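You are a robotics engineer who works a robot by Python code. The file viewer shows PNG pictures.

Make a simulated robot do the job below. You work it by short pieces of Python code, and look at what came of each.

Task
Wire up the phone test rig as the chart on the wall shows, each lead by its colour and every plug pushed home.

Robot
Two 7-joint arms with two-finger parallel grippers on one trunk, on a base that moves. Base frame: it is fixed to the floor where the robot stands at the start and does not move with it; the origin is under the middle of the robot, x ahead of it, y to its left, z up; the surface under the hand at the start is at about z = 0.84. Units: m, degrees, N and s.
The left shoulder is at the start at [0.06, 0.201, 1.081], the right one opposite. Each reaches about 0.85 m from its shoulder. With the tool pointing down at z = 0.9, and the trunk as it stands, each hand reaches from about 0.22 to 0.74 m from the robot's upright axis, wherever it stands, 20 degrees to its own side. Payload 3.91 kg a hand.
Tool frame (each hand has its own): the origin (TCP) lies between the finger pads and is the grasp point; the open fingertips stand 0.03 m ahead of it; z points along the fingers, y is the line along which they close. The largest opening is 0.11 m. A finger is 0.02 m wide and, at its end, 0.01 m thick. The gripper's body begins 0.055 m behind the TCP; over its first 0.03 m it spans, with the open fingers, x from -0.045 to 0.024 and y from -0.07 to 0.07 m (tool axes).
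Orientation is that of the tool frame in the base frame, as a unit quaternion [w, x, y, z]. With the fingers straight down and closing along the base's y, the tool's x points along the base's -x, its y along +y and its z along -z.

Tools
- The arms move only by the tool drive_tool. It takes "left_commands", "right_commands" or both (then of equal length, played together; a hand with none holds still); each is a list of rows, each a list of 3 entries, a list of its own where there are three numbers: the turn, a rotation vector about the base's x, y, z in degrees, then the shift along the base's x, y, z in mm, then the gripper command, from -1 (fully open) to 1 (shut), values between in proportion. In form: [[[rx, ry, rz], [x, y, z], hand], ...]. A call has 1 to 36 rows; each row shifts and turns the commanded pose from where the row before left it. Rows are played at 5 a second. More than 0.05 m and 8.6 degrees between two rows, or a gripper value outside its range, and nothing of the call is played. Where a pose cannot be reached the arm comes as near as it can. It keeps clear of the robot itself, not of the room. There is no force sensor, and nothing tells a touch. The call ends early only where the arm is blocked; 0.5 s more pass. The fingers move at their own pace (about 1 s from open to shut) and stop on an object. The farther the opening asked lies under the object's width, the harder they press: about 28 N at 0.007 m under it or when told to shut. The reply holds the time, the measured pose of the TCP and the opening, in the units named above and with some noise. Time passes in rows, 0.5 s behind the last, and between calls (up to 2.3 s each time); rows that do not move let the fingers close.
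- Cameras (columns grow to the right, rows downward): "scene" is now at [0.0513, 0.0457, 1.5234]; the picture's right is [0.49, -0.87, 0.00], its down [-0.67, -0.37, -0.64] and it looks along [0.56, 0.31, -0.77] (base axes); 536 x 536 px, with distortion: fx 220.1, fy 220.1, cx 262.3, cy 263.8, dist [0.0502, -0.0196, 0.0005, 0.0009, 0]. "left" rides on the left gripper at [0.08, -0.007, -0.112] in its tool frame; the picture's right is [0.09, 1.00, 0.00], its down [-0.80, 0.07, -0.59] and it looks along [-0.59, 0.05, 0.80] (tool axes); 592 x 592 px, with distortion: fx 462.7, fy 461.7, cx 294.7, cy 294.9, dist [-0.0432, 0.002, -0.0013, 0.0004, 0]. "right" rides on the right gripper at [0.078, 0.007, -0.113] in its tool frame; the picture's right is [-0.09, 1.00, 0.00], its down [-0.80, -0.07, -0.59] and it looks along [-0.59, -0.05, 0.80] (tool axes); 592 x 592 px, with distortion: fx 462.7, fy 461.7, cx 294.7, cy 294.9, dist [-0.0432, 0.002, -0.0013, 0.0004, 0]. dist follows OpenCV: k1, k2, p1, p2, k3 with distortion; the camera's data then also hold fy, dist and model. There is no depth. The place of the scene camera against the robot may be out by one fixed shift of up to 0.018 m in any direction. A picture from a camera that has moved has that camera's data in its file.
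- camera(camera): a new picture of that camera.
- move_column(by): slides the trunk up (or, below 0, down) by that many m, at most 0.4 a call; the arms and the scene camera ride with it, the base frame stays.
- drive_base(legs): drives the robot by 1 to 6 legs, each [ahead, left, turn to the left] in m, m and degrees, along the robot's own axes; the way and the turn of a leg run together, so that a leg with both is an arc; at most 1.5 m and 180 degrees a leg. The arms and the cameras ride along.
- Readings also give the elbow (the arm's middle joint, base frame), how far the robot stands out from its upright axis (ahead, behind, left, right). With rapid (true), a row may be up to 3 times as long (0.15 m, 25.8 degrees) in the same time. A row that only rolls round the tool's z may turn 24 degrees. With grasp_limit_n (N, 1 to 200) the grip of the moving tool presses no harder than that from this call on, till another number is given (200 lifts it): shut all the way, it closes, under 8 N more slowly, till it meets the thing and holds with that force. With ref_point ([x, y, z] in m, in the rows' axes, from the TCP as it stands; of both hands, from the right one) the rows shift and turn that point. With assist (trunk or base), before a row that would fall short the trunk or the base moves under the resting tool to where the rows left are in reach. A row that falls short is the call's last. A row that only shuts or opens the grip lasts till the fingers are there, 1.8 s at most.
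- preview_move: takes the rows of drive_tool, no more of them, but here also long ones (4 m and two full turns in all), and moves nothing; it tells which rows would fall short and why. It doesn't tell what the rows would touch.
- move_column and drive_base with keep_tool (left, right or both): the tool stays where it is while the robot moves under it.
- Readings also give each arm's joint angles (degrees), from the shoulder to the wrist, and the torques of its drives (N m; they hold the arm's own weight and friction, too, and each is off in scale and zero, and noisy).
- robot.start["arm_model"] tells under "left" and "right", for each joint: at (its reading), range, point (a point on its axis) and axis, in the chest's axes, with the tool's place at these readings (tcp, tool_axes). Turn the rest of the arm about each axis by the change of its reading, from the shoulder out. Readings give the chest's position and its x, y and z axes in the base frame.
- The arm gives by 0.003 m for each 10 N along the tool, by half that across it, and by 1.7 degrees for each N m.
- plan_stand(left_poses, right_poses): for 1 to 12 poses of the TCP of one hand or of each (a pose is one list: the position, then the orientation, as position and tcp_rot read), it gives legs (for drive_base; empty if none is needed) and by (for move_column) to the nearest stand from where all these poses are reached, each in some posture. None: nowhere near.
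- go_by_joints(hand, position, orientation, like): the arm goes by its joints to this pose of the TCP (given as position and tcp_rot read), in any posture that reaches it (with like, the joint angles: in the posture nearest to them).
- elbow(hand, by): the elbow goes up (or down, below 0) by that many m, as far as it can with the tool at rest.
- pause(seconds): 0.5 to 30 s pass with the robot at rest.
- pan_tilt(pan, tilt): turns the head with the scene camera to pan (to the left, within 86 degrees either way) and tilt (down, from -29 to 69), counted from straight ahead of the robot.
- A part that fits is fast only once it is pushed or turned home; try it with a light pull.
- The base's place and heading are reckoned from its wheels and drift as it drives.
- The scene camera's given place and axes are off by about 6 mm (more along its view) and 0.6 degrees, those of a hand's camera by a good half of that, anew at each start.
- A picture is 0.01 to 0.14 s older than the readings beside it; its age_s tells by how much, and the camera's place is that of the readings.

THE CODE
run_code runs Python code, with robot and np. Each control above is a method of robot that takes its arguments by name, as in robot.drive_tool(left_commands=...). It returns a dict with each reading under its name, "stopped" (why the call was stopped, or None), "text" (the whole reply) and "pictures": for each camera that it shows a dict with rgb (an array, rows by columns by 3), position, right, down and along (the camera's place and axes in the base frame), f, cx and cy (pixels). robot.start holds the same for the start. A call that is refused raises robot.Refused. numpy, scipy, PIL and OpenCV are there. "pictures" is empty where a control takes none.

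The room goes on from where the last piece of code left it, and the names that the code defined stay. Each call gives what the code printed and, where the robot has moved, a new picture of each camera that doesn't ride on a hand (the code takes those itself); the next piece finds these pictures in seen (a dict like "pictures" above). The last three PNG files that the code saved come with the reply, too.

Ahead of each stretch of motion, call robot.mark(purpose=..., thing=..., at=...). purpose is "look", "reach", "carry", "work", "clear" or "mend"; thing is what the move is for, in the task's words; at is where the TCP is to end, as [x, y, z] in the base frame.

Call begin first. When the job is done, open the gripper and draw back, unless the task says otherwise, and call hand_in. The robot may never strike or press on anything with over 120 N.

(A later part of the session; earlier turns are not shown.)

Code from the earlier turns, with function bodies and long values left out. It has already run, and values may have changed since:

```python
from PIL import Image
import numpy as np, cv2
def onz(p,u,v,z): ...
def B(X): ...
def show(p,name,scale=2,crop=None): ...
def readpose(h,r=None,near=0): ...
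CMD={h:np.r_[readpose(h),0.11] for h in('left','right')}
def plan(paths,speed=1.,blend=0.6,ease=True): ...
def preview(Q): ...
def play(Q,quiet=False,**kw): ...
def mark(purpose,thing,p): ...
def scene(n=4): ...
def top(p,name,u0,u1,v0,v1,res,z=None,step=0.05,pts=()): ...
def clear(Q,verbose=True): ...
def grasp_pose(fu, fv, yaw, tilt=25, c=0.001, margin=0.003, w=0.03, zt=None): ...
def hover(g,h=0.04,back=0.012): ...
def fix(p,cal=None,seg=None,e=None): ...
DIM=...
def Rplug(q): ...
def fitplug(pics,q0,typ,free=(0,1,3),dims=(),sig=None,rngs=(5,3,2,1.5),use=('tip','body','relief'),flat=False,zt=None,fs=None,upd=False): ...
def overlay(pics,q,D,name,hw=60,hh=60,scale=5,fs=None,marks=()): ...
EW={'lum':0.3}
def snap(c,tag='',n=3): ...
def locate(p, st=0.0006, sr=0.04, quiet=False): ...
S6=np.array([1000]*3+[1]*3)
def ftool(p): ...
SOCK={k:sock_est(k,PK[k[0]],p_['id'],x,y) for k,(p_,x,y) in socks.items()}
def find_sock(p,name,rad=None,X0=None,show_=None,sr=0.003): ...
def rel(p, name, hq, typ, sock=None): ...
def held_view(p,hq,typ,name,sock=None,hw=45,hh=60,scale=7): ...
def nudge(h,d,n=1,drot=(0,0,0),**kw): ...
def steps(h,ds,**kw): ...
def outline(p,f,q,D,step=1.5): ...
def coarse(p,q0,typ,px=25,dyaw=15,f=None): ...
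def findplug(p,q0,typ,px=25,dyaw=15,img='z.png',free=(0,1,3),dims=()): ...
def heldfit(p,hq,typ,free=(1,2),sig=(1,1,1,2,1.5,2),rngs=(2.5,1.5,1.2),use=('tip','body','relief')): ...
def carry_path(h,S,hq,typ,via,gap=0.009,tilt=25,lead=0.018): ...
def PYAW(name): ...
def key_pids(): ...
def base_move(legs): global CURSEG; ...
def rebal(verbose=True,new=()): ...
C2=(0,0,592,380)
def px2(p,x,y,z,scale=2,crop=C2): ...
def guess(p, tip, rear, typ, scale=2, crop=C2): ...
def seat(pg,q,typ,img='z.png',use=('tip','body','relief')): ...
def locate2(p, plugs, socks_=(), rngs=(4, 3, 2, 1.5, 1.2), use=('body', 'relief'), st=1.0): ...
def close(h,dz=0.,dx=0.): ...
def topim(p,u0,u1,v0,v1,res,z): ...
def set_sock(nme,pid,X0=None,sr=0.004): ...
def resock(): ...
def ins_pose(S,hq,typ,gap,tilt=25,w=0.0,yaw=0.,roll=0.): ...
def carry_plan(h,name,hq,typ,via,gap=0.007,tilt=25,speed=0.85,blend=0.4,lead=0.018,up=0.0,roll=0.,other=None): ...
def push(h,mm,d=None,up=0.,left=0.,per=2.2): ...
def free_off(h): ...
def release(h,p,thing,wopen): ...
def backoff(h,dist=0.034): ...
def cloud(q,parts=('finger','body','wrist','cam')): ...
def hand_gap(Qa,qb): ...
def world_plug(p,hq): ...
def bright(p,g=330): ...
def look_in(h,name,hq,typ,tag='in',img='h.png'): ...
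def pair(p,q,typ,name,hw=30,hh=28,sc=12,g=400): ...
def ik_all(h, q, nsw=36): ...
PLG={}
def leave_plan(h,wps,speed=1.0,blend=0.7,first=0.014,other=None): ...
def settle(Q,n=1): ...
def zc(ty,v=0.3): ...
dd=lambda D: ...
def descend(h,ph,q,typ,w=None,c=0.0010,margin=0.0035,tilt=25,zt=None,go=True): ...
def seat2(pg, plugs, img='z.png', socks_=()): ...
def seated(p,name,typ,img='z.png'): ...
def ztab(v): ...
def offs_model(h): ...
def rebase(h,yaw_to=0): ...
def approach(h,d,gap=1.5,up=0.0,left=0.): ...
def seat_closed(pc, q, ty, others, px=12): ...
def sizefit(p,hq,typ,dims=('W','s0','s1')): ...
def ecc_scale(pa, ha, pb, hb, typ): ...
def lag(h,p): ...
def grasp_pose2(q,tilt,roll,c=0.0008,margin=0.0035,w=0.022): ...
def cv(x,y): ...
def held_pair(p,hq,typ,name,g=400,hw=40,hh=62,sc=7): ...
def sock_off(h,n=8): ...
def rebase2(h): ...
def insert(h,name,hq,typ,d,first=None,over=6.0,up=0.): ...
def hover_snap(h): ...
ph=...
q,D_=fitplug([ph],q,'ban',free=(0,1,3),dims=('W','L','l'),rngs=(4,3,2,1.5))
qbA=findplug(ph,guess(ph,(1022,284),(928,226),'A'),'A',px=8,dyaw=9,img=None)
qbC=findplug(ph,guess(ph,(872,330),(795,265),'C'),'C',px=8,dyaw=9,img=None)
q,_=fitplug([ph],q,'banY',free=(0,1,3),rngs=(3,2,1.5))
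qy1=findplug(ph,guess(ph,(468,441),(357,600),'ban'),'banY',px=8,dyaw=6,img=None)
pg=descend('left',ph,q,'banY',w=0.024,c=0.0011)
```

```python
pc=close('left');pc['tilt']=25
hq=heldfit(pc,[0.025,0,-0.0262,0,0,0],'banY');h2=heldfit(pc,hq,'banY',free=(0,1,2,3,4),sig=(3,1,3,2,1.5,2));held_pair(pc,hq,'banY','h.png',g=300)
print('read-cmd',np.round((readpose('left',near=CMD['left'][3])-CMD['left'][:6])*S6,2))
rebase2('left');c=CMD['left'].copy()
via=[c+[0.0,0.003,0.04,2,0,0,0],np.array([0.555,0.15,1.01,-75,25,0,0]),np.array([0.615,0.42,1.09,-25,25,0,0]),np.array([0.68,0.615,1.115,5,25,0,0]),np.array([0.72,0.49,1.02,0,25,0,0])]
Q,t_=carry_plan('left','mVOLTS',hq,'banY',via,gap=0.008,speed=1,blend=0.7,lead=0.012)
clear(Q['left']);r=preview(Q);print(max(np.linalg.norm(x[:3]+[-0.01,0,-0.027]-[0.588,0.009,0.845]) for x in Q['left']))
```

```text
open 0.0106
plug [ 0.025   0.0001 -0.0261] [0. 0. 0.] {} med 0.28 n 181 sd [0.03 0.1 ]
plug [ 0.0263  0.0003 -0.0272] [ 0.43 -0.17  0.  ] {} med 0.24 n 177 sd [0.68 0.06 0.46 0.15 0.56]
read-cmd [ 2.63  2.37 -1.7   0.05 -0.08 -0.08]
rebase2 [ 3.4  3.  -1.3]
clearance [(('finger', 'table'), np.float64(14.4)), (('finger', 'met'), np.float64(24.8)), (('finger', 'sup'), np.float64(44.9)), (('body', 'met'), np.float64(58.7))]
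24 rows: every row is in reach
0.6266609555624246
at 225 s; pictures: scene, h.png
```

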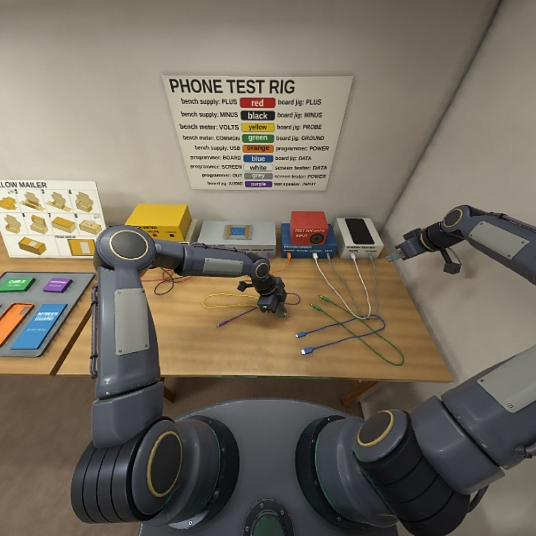

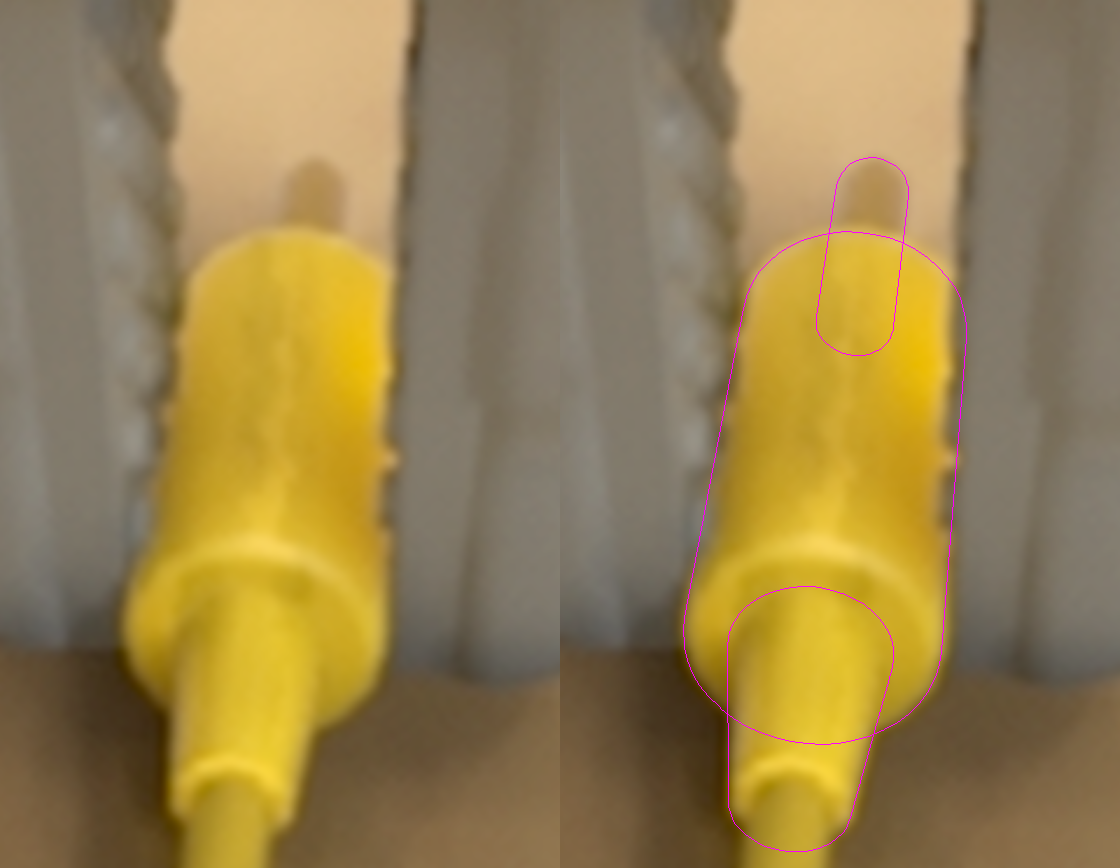

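```python
DIM['banY'].update(L=25.9,l=14.4,s0=7.4,s1=5.2)
hq=heldfit(pc,[0.0252,0,-0.0264,0,0,0],'banY')
mark('carry','yellow plug to bench meter VOLTS',t_+[0.0225,0,0,0,0,0,0])
play(Q)
p,d=look_in('left','mVOLTS',hq,'banY','pre');show(p,'s.png',2,C2)
h2=heldfit(p,hq,'banY',free=(1,2,3,4));S_,sc_=find_sock(p,'mVOLTS',rad=(0.0035,0.0035));print(np.round((S_-SOCK['mVOLTS'])*1000,2),sc_)
S_,sc_=find_sock(p,'mCOMMON',rad=(0.0035,0.0035));print(np.round((S_-SOCK['mCOMMON'])*1000,2),sc_)
ps=scene(5);top(ps,'t.png',0.33,0.84,-0.45,0.6,0.001)
```

```text
plug [ 0.0252  0.0001 -0.0267] [0. 0. 0.] {} med 0.18 n 178 sd [0.03 0.07]
t 230.1 left read [ 0.7634  0.4634  0.9873 -0.4502 24.9286 -0.0129] cmd [ 0.7624  0.4656  0.9884 -0.3645 25.      0.      0.    ] open 0.0106 q [26.7, 46.7, 16.4, 57.8, -28.1, 48.9, -10.4]
locate 119 57 rms 0.21 e [ 0.46  0.53 -0.18] [ 0.004  0.046 -0.068]
tip-socket: in -8.85 left -1.97 up -1.54 angles [-0.38 -0.14 -0.07]
  minus cmd [-1.28 -2.01 -0.87 -0.02 -0.14 -0.07] torq [-5.78, -20.07, 2.94, -5.44, 0.21, -0.47, 0.08] open 0.0106 t 230.1
plug [ 0.0252  0.0003 -0.026 ] [0.25 0.51 0.  ] {} med 0.30 n 178 sd [0.06 0.07 0.15 0.34]
[ 0.    0.15 -0.02] 0.966
[-0.   -0.12 -0.09] 0.992
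at 230 s; pictures: scene, h.png, s.png, t.png
```

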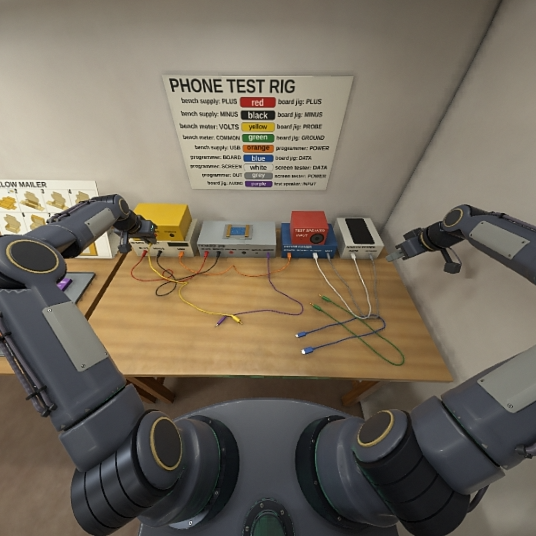

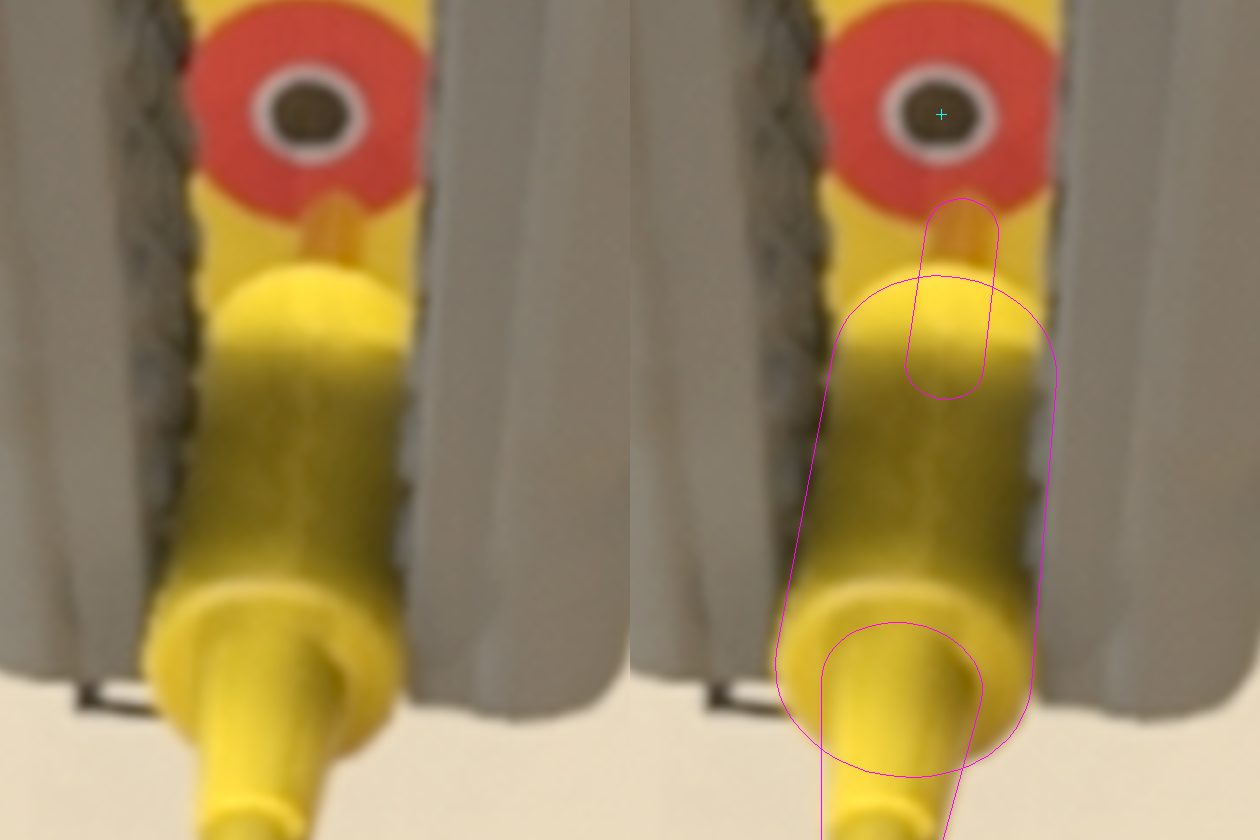

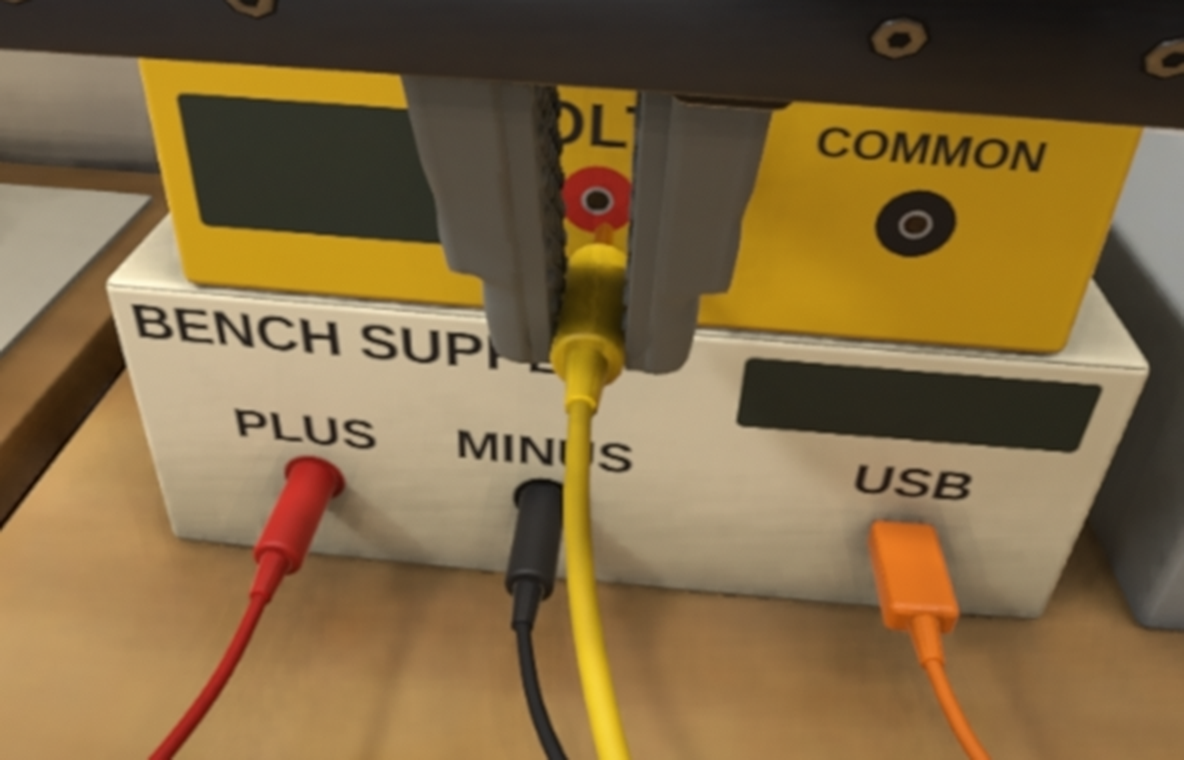

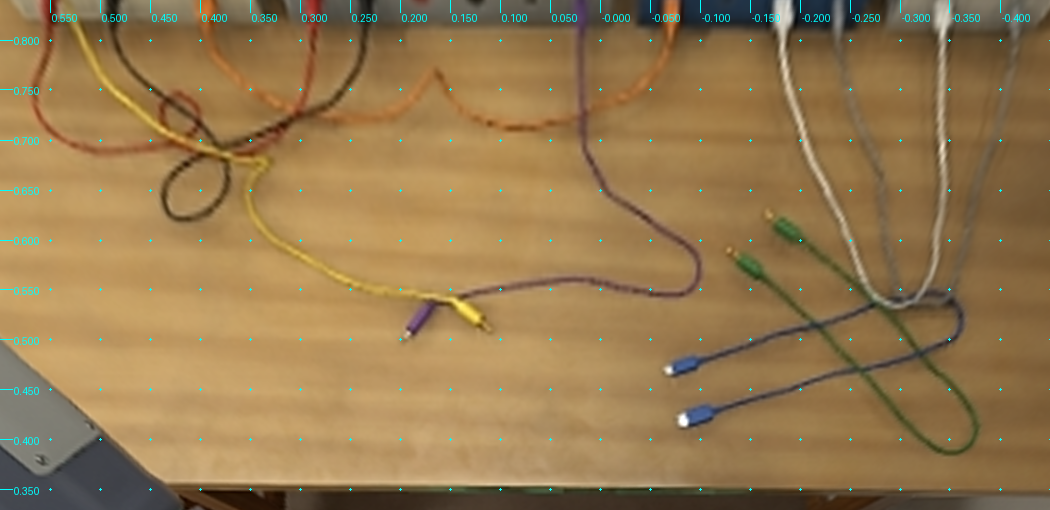

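```python
hq=np.array([0.0252,0.0001,-0.0263,0,0,0]);SOCK['mVOLTS'][1]+=0.0001;d=rel(p,'mVOLTS',hq,'banY')
approach('left',d*[1,0.8,0.85],gap=2.3)
p,d=look_in('left','mVOLTS',hq,'banY','near')
```

```text
tip-socket: in -8.85 left -2.08 up -1.13 angles [-0.38 -0.14 -0.07]
locate 120 65 rms 0.21 e [-0.19  0.27  0.89] [ 0.008 -0.012  0.026]
tip-socket: in -3.04 left 1.15 up 1.20 angles [-0.39 -0.12 -0.08]
  minus cmd [-2.03 -0.43  0.48 -0.03 -0.12 -0.08] torq [-6.64, -20.0, 2.65, -5.02, 0.13, -0.58, 0.19] open 0.0106 t 230.9
at 231 s; pictures: scene, h.png
```

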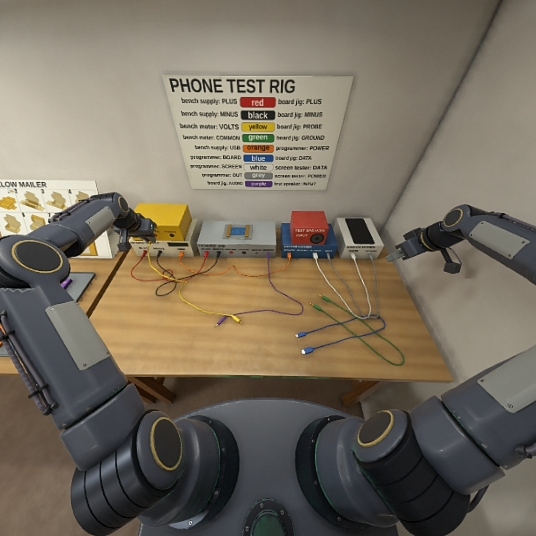

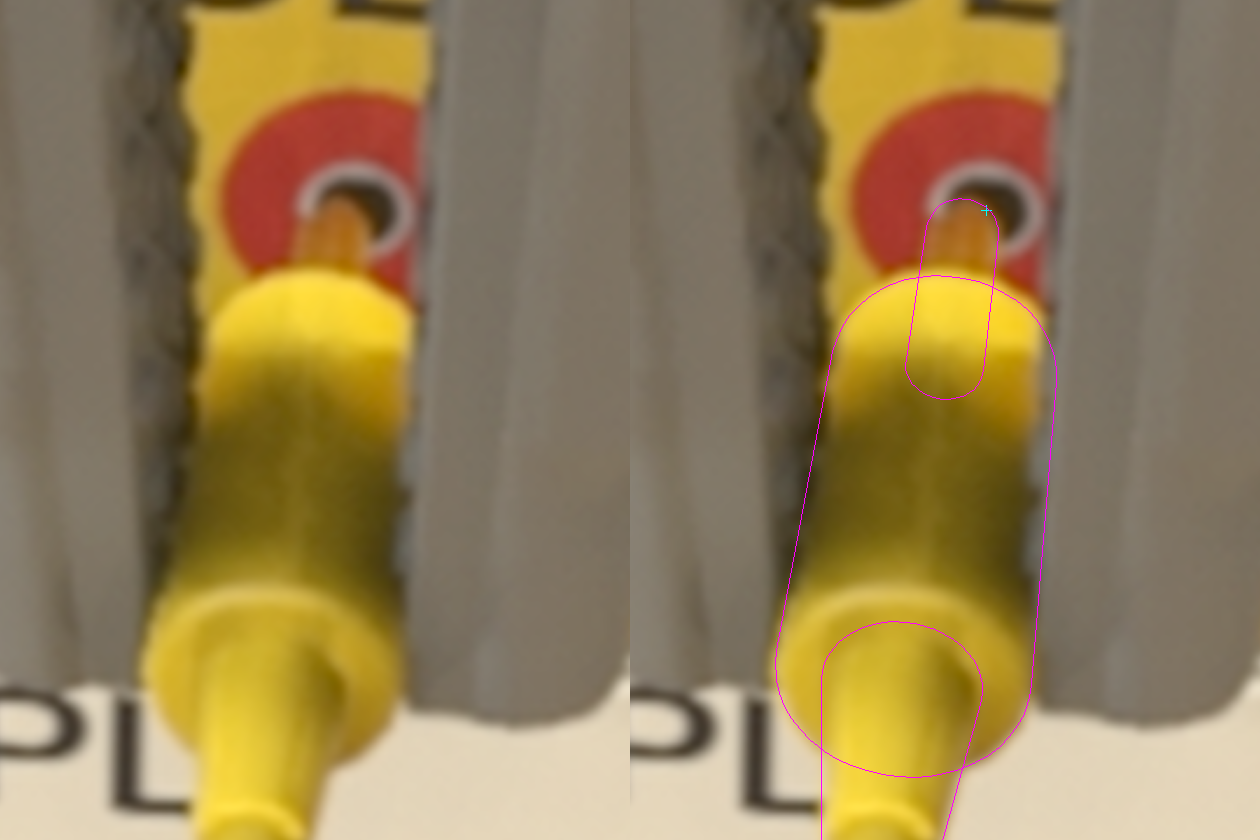

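```python
p,d=insert('left','mVOLTS',hq,'banY',d*[1,0.9,0.8],over=5.5)
```

```text
locate 121 66 rms 0.21 e [-0.13 -0.    3.39] [0.01  0.    0.013]
tip-socket: in 5.83 left 0.18 up -0.43 angles [-0.52 -0.44 -0.2 ]
  minus cmd [-3.04 -0.22  0.04 -0.15 -0.44 -0.2 ] torq [-6.61, -21.03, 2.79, -6.86, 0.03, -1.37, 0.18] open 0.0106 t 232.4
lag 1.0145842096753732
locate 122 69 rms 0.39 e [-0.18  0.39  0.19] [ 0.07  -0.033 -0.035]
tip-socket: in 15.48 left 0.07 up -0.50 angles [-0.47 -1.15 -0.25]
  minus cmd [-6.12 -0.34  0.45 -0.11 -1.15 -0.25] torq [-9.22, -22.09, 3.76, -8.18, 0.25, -3.26, 0.16] open 0.0106 t 233.7
lag 4.090608801229578
at 234 s; pictures: scene, z.png, h.png
```

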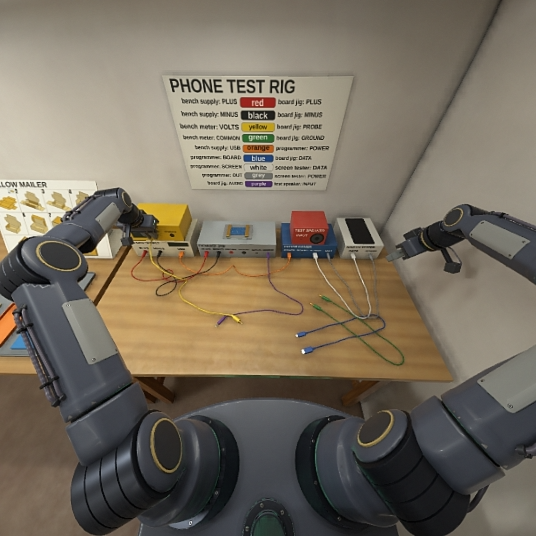

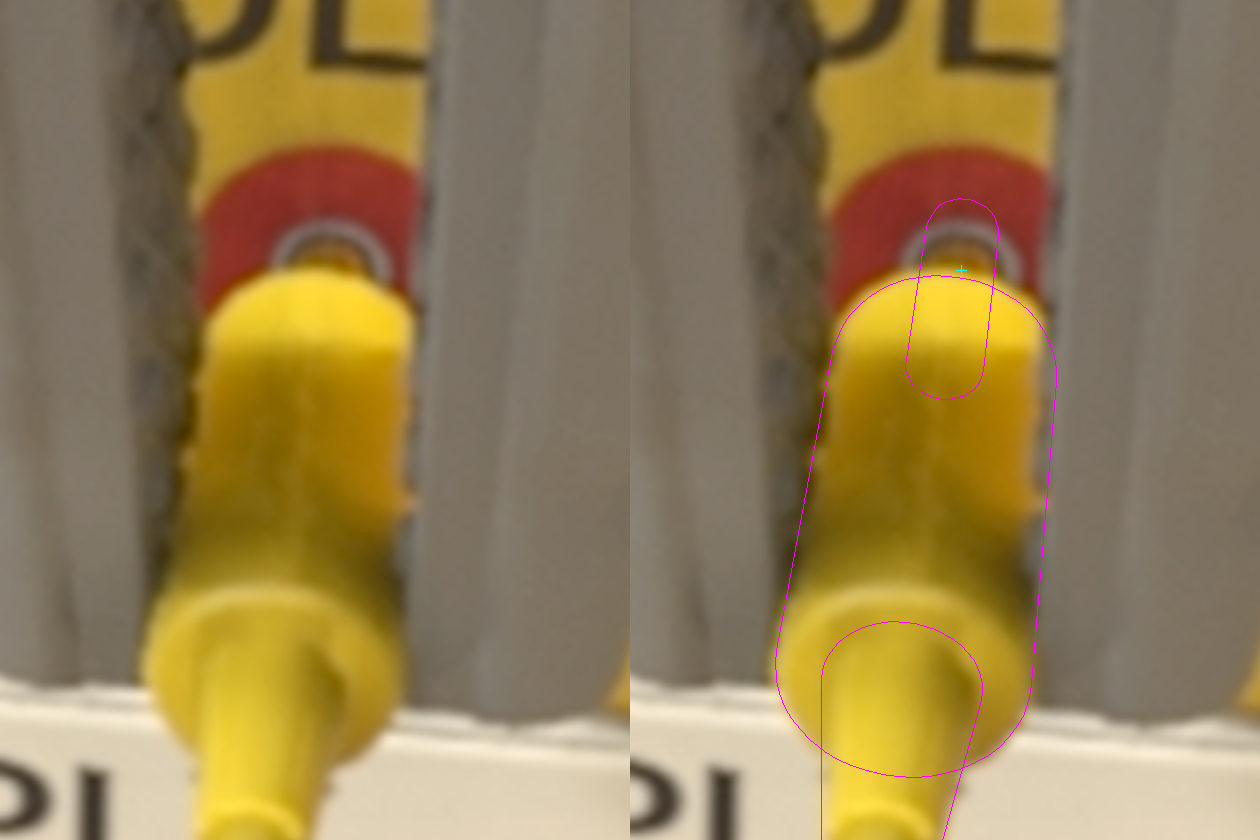

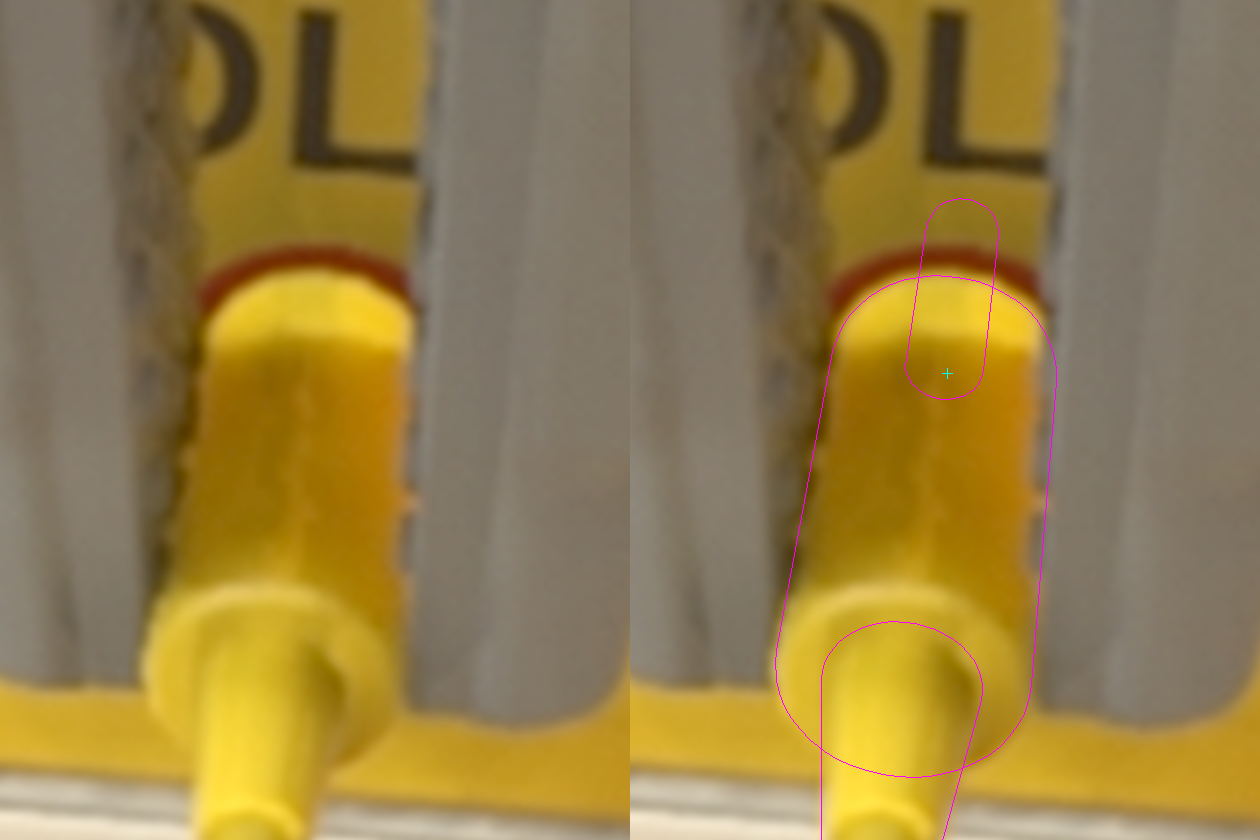

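```python
release('left',p,'yellow plug in bench meter VOLTS',0.024)
mid=np.array([0.67,0.28,1.01,-50,25,0,0.024])
g=grasp_pose(0.512,0.125,-130,w=0.024)
Q=leave_plan('left',[np.array([0.73,0.42,1.045,-14,25,0,0.024]),mid],speed=1.05,blend=0.7);clear(Q['left']);r=preview(Q)
if 'every row' in r['text']:
    mark('reach','yellow lead, second plug',g);play(Q)
    p=snap('left','mid',5);locate(p);show(p,'h.png',2,C2)
    ps=scene(5);show(ps,'s.png',5,(130,220,330,360))
```

```text
clearance [(('finger', 'met'), np.float64(8.4)), (('finger', 'sup'), np.float64(49.5)), (('body', 'met'), np.float64(63.6)), (('wrist', 'met'), np.float64(103.6))]
9 rows: every row is in reach
t 236.8 left read [  0.6705   0.2786   1.0105 -50.1497  25.2266   0.0417] cmd [  0.67    0.28    1.01  -50.     25.      0.      0.024] open 0.0244 q [29.6, 36.5, 34.3, 84.8, -24.9, 49.7, -43.1]
locate 123 37 rms 0.09 e [2.46 1.62 0.22] [ 0.059 -0.042  0.05 ]
at 237 s; pictures: scene, h.png, s.png
```

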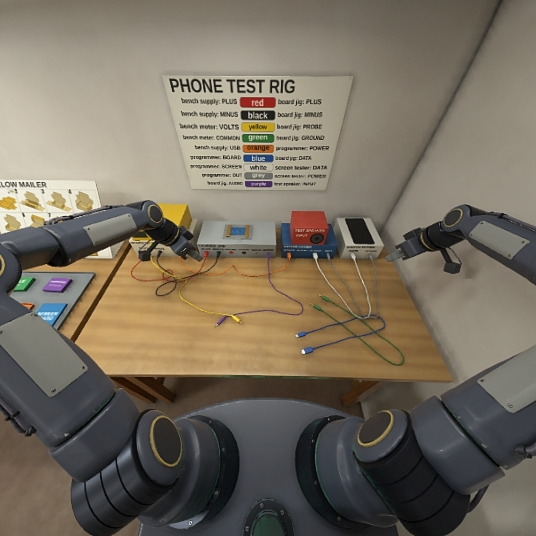

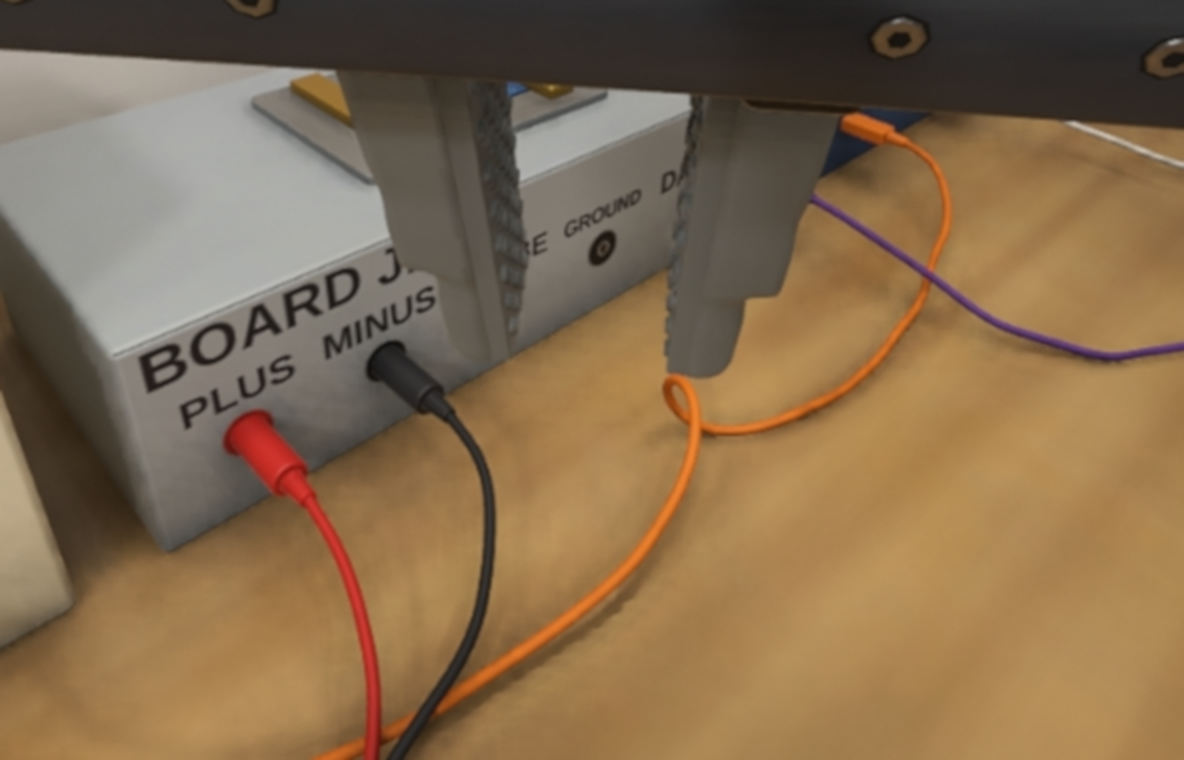

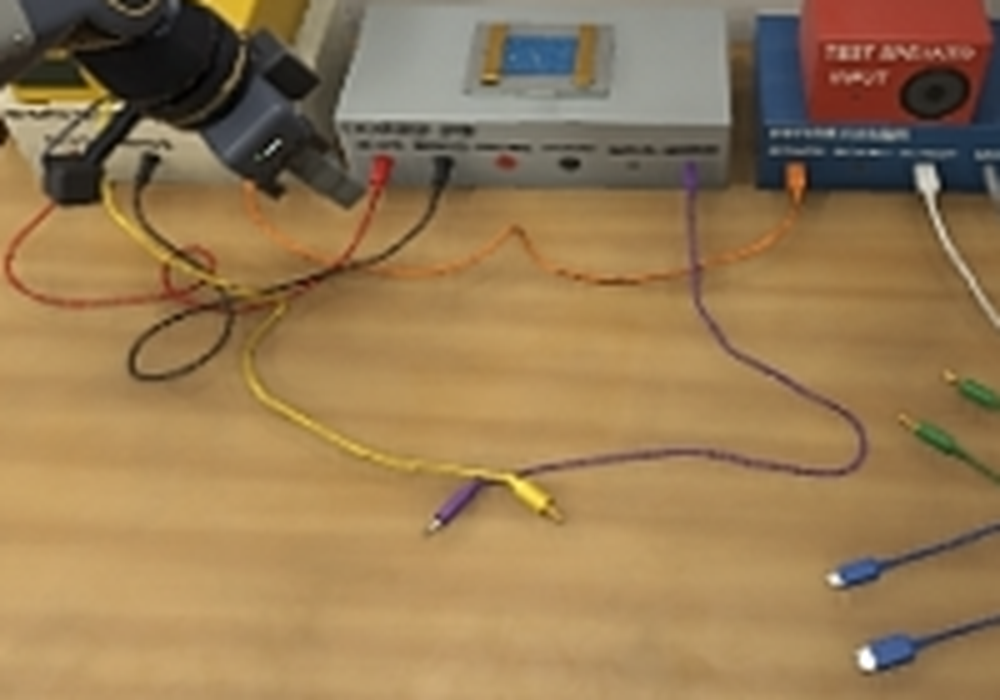

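```python
f_=fix(p);uvs=np.array([130+516/5-0.5,220+229/5-0.5])
for z_ in(0.845,0.855,0.865,0.875): print(z_,px2(p,682,379,z_)[:2],B(onz(ps,*uvs,z_))[:2]-[0.008,-0.004])
hv=hover(g,0.045)
Q=plan({'left':[np.array([0.575,0.19,0.965,-110,25,0,0.024]),hv]},speed=1.05,blend=0.9);clear(Q['left']);r=preview(Q)
if 'every row' in r['text']:
    play(Q);ph=hover_snap('left');show(ph,'h.png',2,C2)
    q=findplug(ph,np.array([0.512,0.125,zc('ban',0.1),-130,0,0]),'banY',px=30,dyaw=15)
```

```text
0.845 [0.7523 0.1408] [0.7596 0.1687]
0.855 [0.7455 0.1502] [0.7508 0.1669]
0.865 [0.7387 0.1597] [0.7419 0.165 ]
0.875 [0.7319 0.1691] [0.7331 0.1632]
clearance [(('finger', 'table'), np.float64(46.0)), (('cam', 'table'), np.float64(114.9)), (('body', 'met'), np.float64(116.2)), (('body', 'table'), np.float64(117.1))]
12 rows: every row is in reach
t 239.6 left read [   0.5348    0.1526    0.9159 -130.137    25.0964   -0.3053] cmd [   0.5356    0.1531    0.9178 -130.       25.        0.        0.024 ] open 0.0244 q [27.2, 53.0, 46.1, 96.7, -36.7, 65.2, -94.6]
locate: no features
tool [   0.5321    0.1506    0.9159 -130.149    25.0654   -0.3222] minus cmd [-3.51 -2.51 -1.87 -0.15  0.07 -0.32] open 0.0244
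coarse [   0.5062    0.1258    0.8459 -128.        0.        0.    ] 3.81
plug [0.5061 0.1252 0.8459] [-128.16    0.      0.  ] {} med 0.11 n 173 sd [0.07 0.08 0.15]
at 240 s; pictures: scene, h.png, z.png
```

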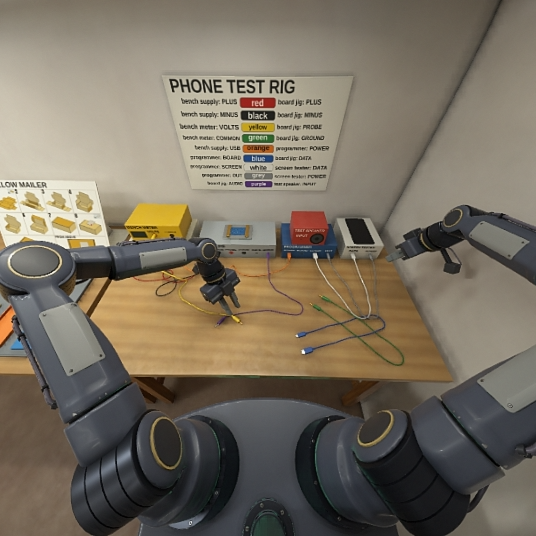

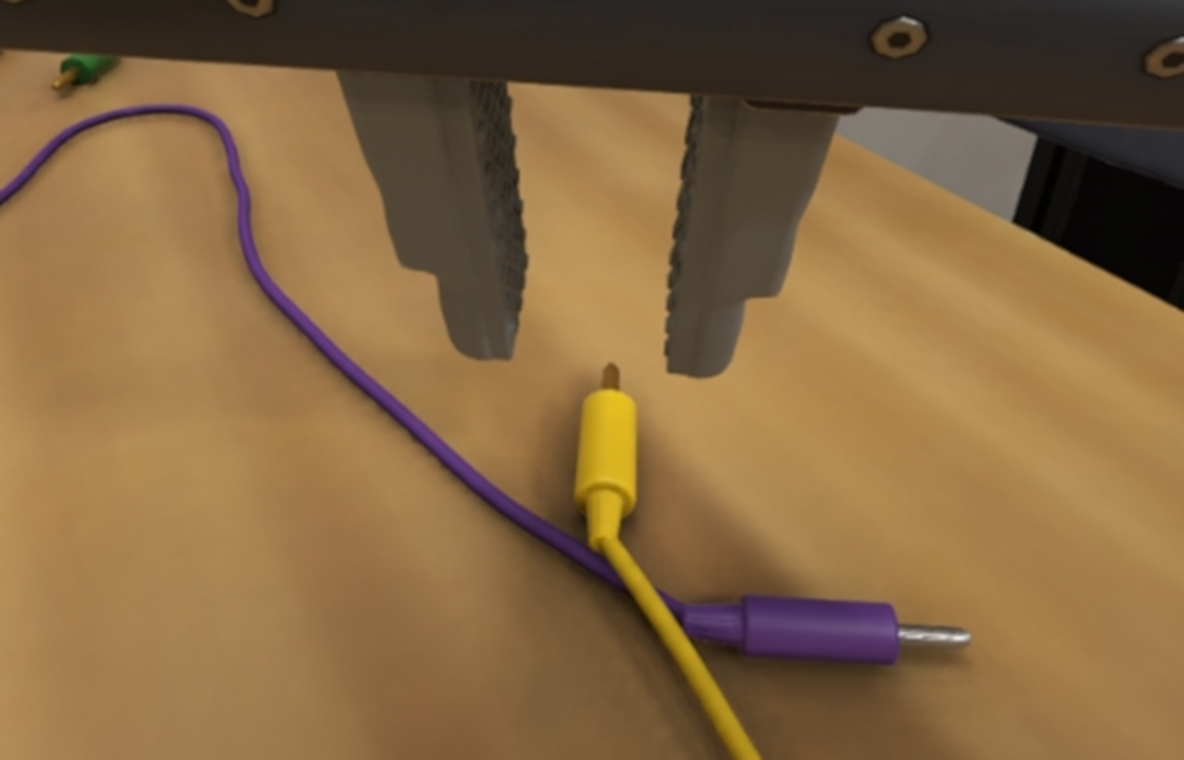

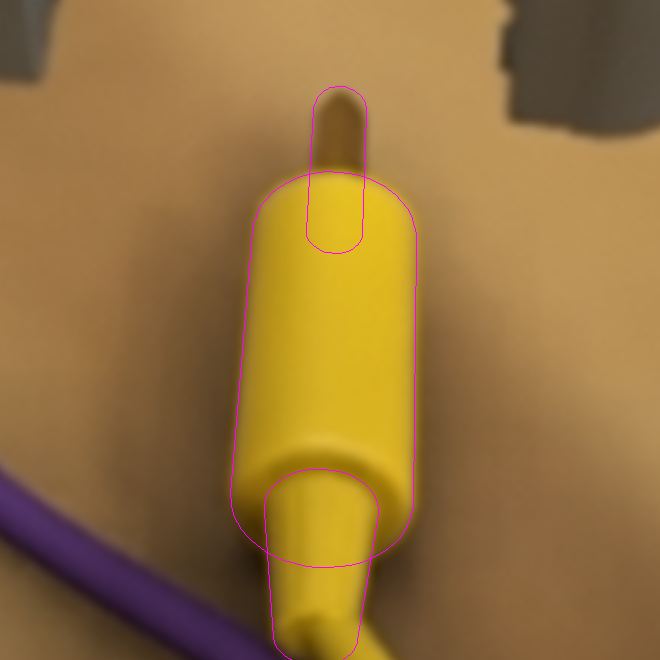

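```python
Rq=Rplug(q)
for xy in((420,430),(455,463),(490,493),(520,515),(550,535),(590,560)): print(np.round(Rq.T@(px2(ph,*xy,0.8422)-q[:3])*1000,1))
EW.update(ch=0.9,rgb=0.25)
q2=findplug(ph,guess(ph,(971,638),(742,625),'aud'),'aud',px=8,dyaw=6,img=None)
q2b,D_=fitplug([ph],q2,'aud',free=(0,1,3),dims=('W','L','l','w'),rngs=(3,2,1.5));overlay([ph],q2b,D_,'z.png',90,45,6)
EW.update(ch=0.5,rgb=0.6)
```

```text
[-6.6 40.2 -3.7]
[-15.2  31.1  -3.7]
[-22.4  22.8  -3.7]
[-27.3  16.2  -3.7]
[-31.6  10.   -3.7]
[-36.6   2.1  -3.7]
length 39.4
coarse [  0.4976   0.1957   0.8452 141.9185   0.       0.    ] 4.57
plug [0.4978 0.1959 0.8452] [140.9   0.    0. ] {} med 0.37 n 268 sd [0.04 0.04 0.12]
plug [0.4975 0.1956 0.8452] [142.08   0.     0.  ] {'W': np.float64(9.56), 'L': np.float64(25.68), 'l': np.float64(13.46), 'w': np.float64(2.1)} med 0.26 n 265 sd [0.05 0.04 0.1  0.04 0.12 0.13 0.08]
at 240 s; pictures: z.png
```

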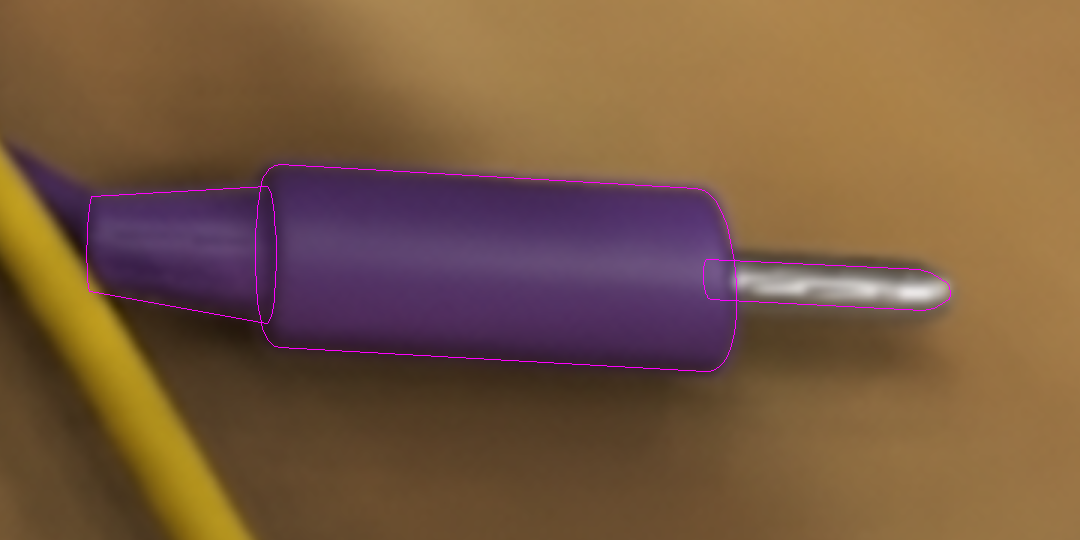

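```python
DIM['aud'].update(W=9.65,s0=7.1,s1=4.9)
q2,_=fitplug([ph],q2b,'aud',free=(0,1,3),use=('body','relief'),rngs=(2,1.5))
PLG['y1']=q.copy();PLG['p2']=q2.copy()
qs=q.copy();qs[:3]+=Rq@[0,-0.001,0]
pg=descend('left',ph,qs,'banY',w=0.019,c=0.0012,margin=0.0033)
hz=seat2(pg,[(q,'banY'),(q2,'aud')]);show(pg,'h.png',2,C2)
```

```text
plug [0.4977 0.1957 0.8452] [141.57   0.     0.  ] {} med 0.11 n 202 sd [0.05 0.04 0.15]
clearance [(('finger', 'table'), np.float64(1.2)), (('cam', 'table'), np.float64(70.1)), (('body', 'table'), np.float64(72.3)), (('wrist', 'table'), np.float64(96.7))]
locate: no features
tool [   0.5217    0.1486    0.8733 -128.0091   25.3614    0.1503] minus cmd [0.91 3.07 0.25 0.15 0.36 0.15] open 0.0193
read-cmd [4.64 3.25 0.09 0.08 0.28 0.27] q [27.7, 56.4, 42.6, 99.8, -39.9, 57.6, -92.5] torq [-5.5, -15.18, 4.82, -1.7, 0.42, 0.05, 0.14]
shift [-0.02  0.4  -0.07]
tool [   0.5219    0.1466    0.8732 -128.0091   25.3614    0.1503] minus cmd [1.09 1.06 0.18 0.15 0.36 0.15] open 0.0193
inhand [ 0.0264  0.0007 -0.0275 -0.1492 -0.361  -0.1512] tip clearance 1.4 margin 4.6
at 241 s; pictures: scene, z.png, h.png
```

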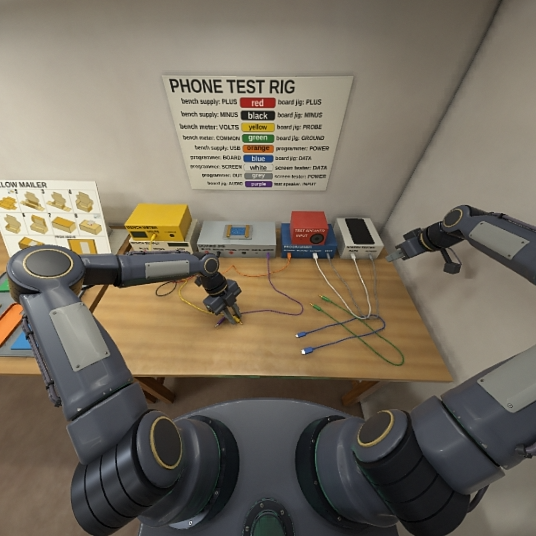

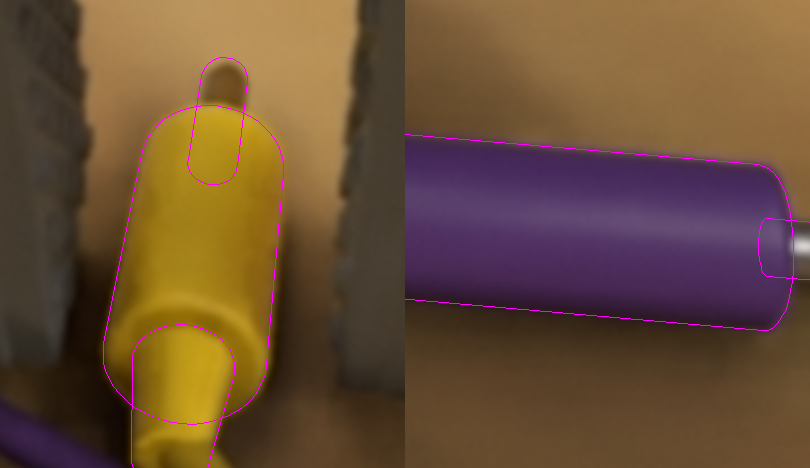

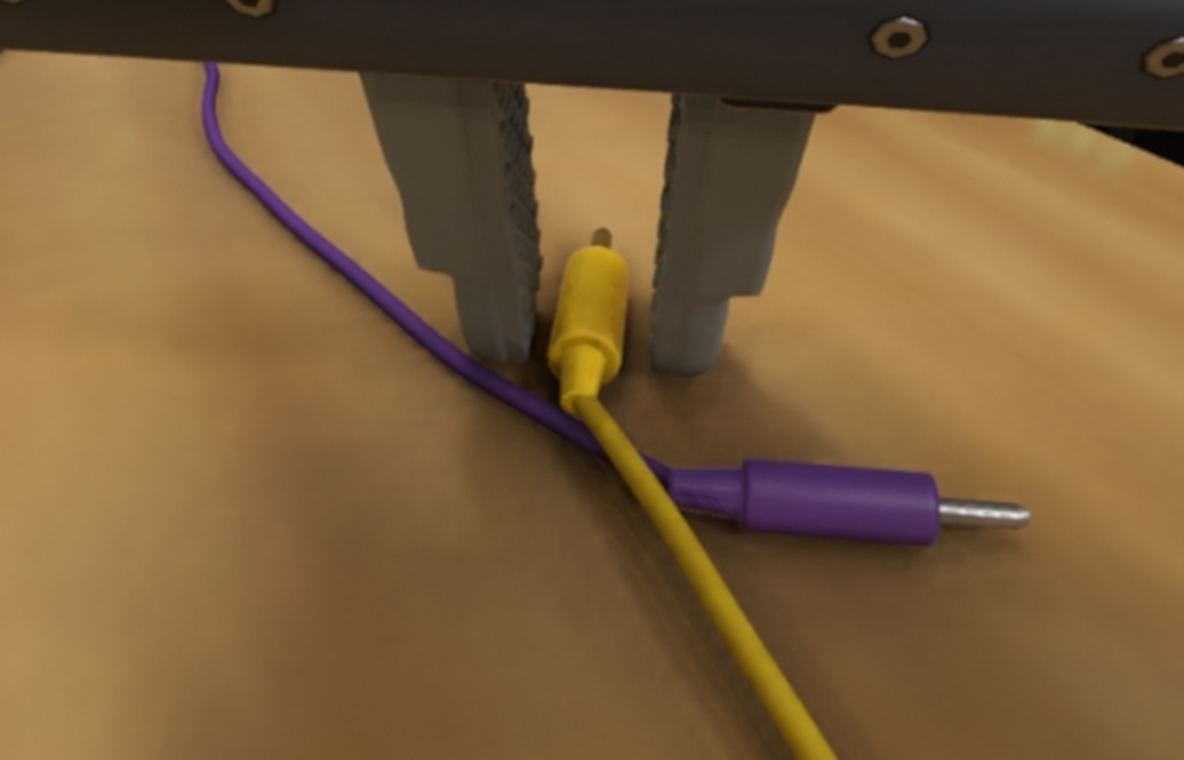

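```python
pc=close('left',dx=0.0005);pc['tilt']=25
hq=heldfit(pc,[hz[0]-0.0003,0,hz[2],0,0,0],'banY');h2=heldfit(pc,hq,'banY',free=(1,2,3,4),sig=(3,1,3,2,3,2));held_pair(pc,hq,'banY','h.png',g=300)
rebase2('left');c=CMD['left'].copy()
via=[c+[0.003,0.002,0.04,2,0,0,0],np.array([0.59,0.20,0.99,-85,25,0,0]),np.array([0.68,0.21,0.985,-30,25,0,0]),np.array([0.735,0.188,0.935,-4,25,0,0])]
Q,t_=carry_plan('left','jPROBE',hq,'banY',via,gap=0.008,speed=1,blend=0.8,lead=0.006)
clear(Q['left']);r=preview(Q);print(np.round(Q['left'][-6:],4))
```

```text
open 0.0105
plug [ 0.0261  0.0001 -0.027 ] [0. 0. 0.] {} med 0.34 n 175 sd [0.04 0.1 ]
plug [ 0.0261  0.0003 -0.0272] [ 0.63 -0.81  0.  ] {} med 0.27 n 176 sd [0.04 0.09 0.13 0.33]
rebase2 [4.9 4.1 0.6]
clearance [(('finger', 'table'), np.float64(16.8)), (('finger', 'jig'), np.float64(26.0)), (('body', 'jig'), np.float64(56.6)), (('cam', 'table'), np.float64(85.7))]
21 rows: every row is in reach
[[  0.7114   0.1974   0.9561 -15.2291  25.       0.       0.    ]
 [  0.7288   0.1906   0.9367  -7.6437  25.       0.       0.    ]
 [  0.7456   0.1846   0.9119  -2.2904  25.       0.       0.    ]
 [  0.7536   0.1821   0.8992  -0.3157  25.       0.       0.    ]
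 [  0.7576   0.1821   0.8992  -0.3157  25.       0.       0.    ]
 [  0.7596   0.1821   0.8992  -0.3157  25.       0.       0.    ]]
at 242 s; pictures: scene, h.png
```

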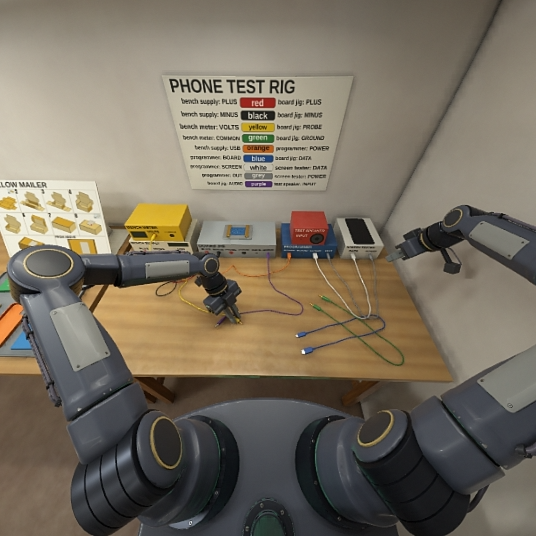

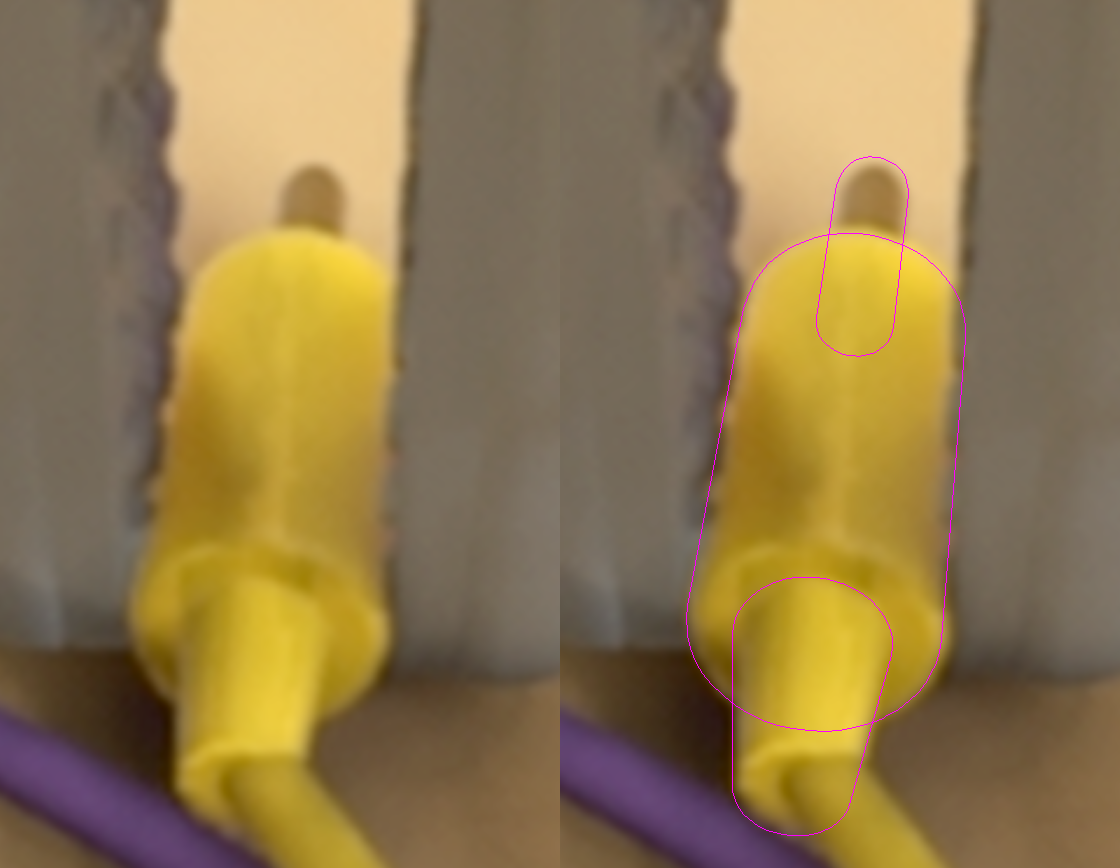

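```python
hq=np.array([0.0261,0.0001,-0.0273,0.2,-1.2,0])
Q,t_=carry_plan('left','jPROBE',hq,'banY',via,gap=0.008,speed=1,blend=0.8,lead=0.006)
mark('carry','yellow plug to board jig PROBE',t_+[0.0225,0,0,0,0,0,0])
play(Q)
p,d=look_in('left','jPROBE',hq,'banY','pre');show(p,'s.png',2,C2)
h2=heldfit(p,hq,'banY',free=(1,2,3,4));S_,sc_=find_sock(p,'jPROBE',rad=(0.0035,0.0035));print(np.round((S_-SOCK['jPROBE'])*1000,2),sc_)
```

```text
t 246.3 left read [ 0.7597  0.1797  0.9005 -0.6584 26.1951  0.3889] cmd [ 0.759   0.1822  0.8989 -0.5156 26.2     0.0042  0.    ] open 0.0105 q [-9.4, 56.0, -4.5, 76.1, -38.7, 28.6, 33.1]
locate 127 23 rms 0.20 e [1.   0.39 0.62] [-0.012 -0.024  0.068]
tip-socket: in -6.80 left -2.03 up 2.15 angles [-0.49  1.23  0.35]
  minus cmd [ 1.19 -2.25  2.13  0.02  0.03  0.35] torq [-6.43, -18.13, 1.75, -4.86, 0.03, -0.37, 0.1] open 0.0105 t 246.3
plug [ 0.0261  0.0001 -0.0268] [-0.13 -0.93  0.  ] {} med 0.27 n 177 sd [0.05 0.08 0.14 0.41]
[0.   0.03 0.23] 0.827
at 246 s; pictures: scene, h.png, s.png
```

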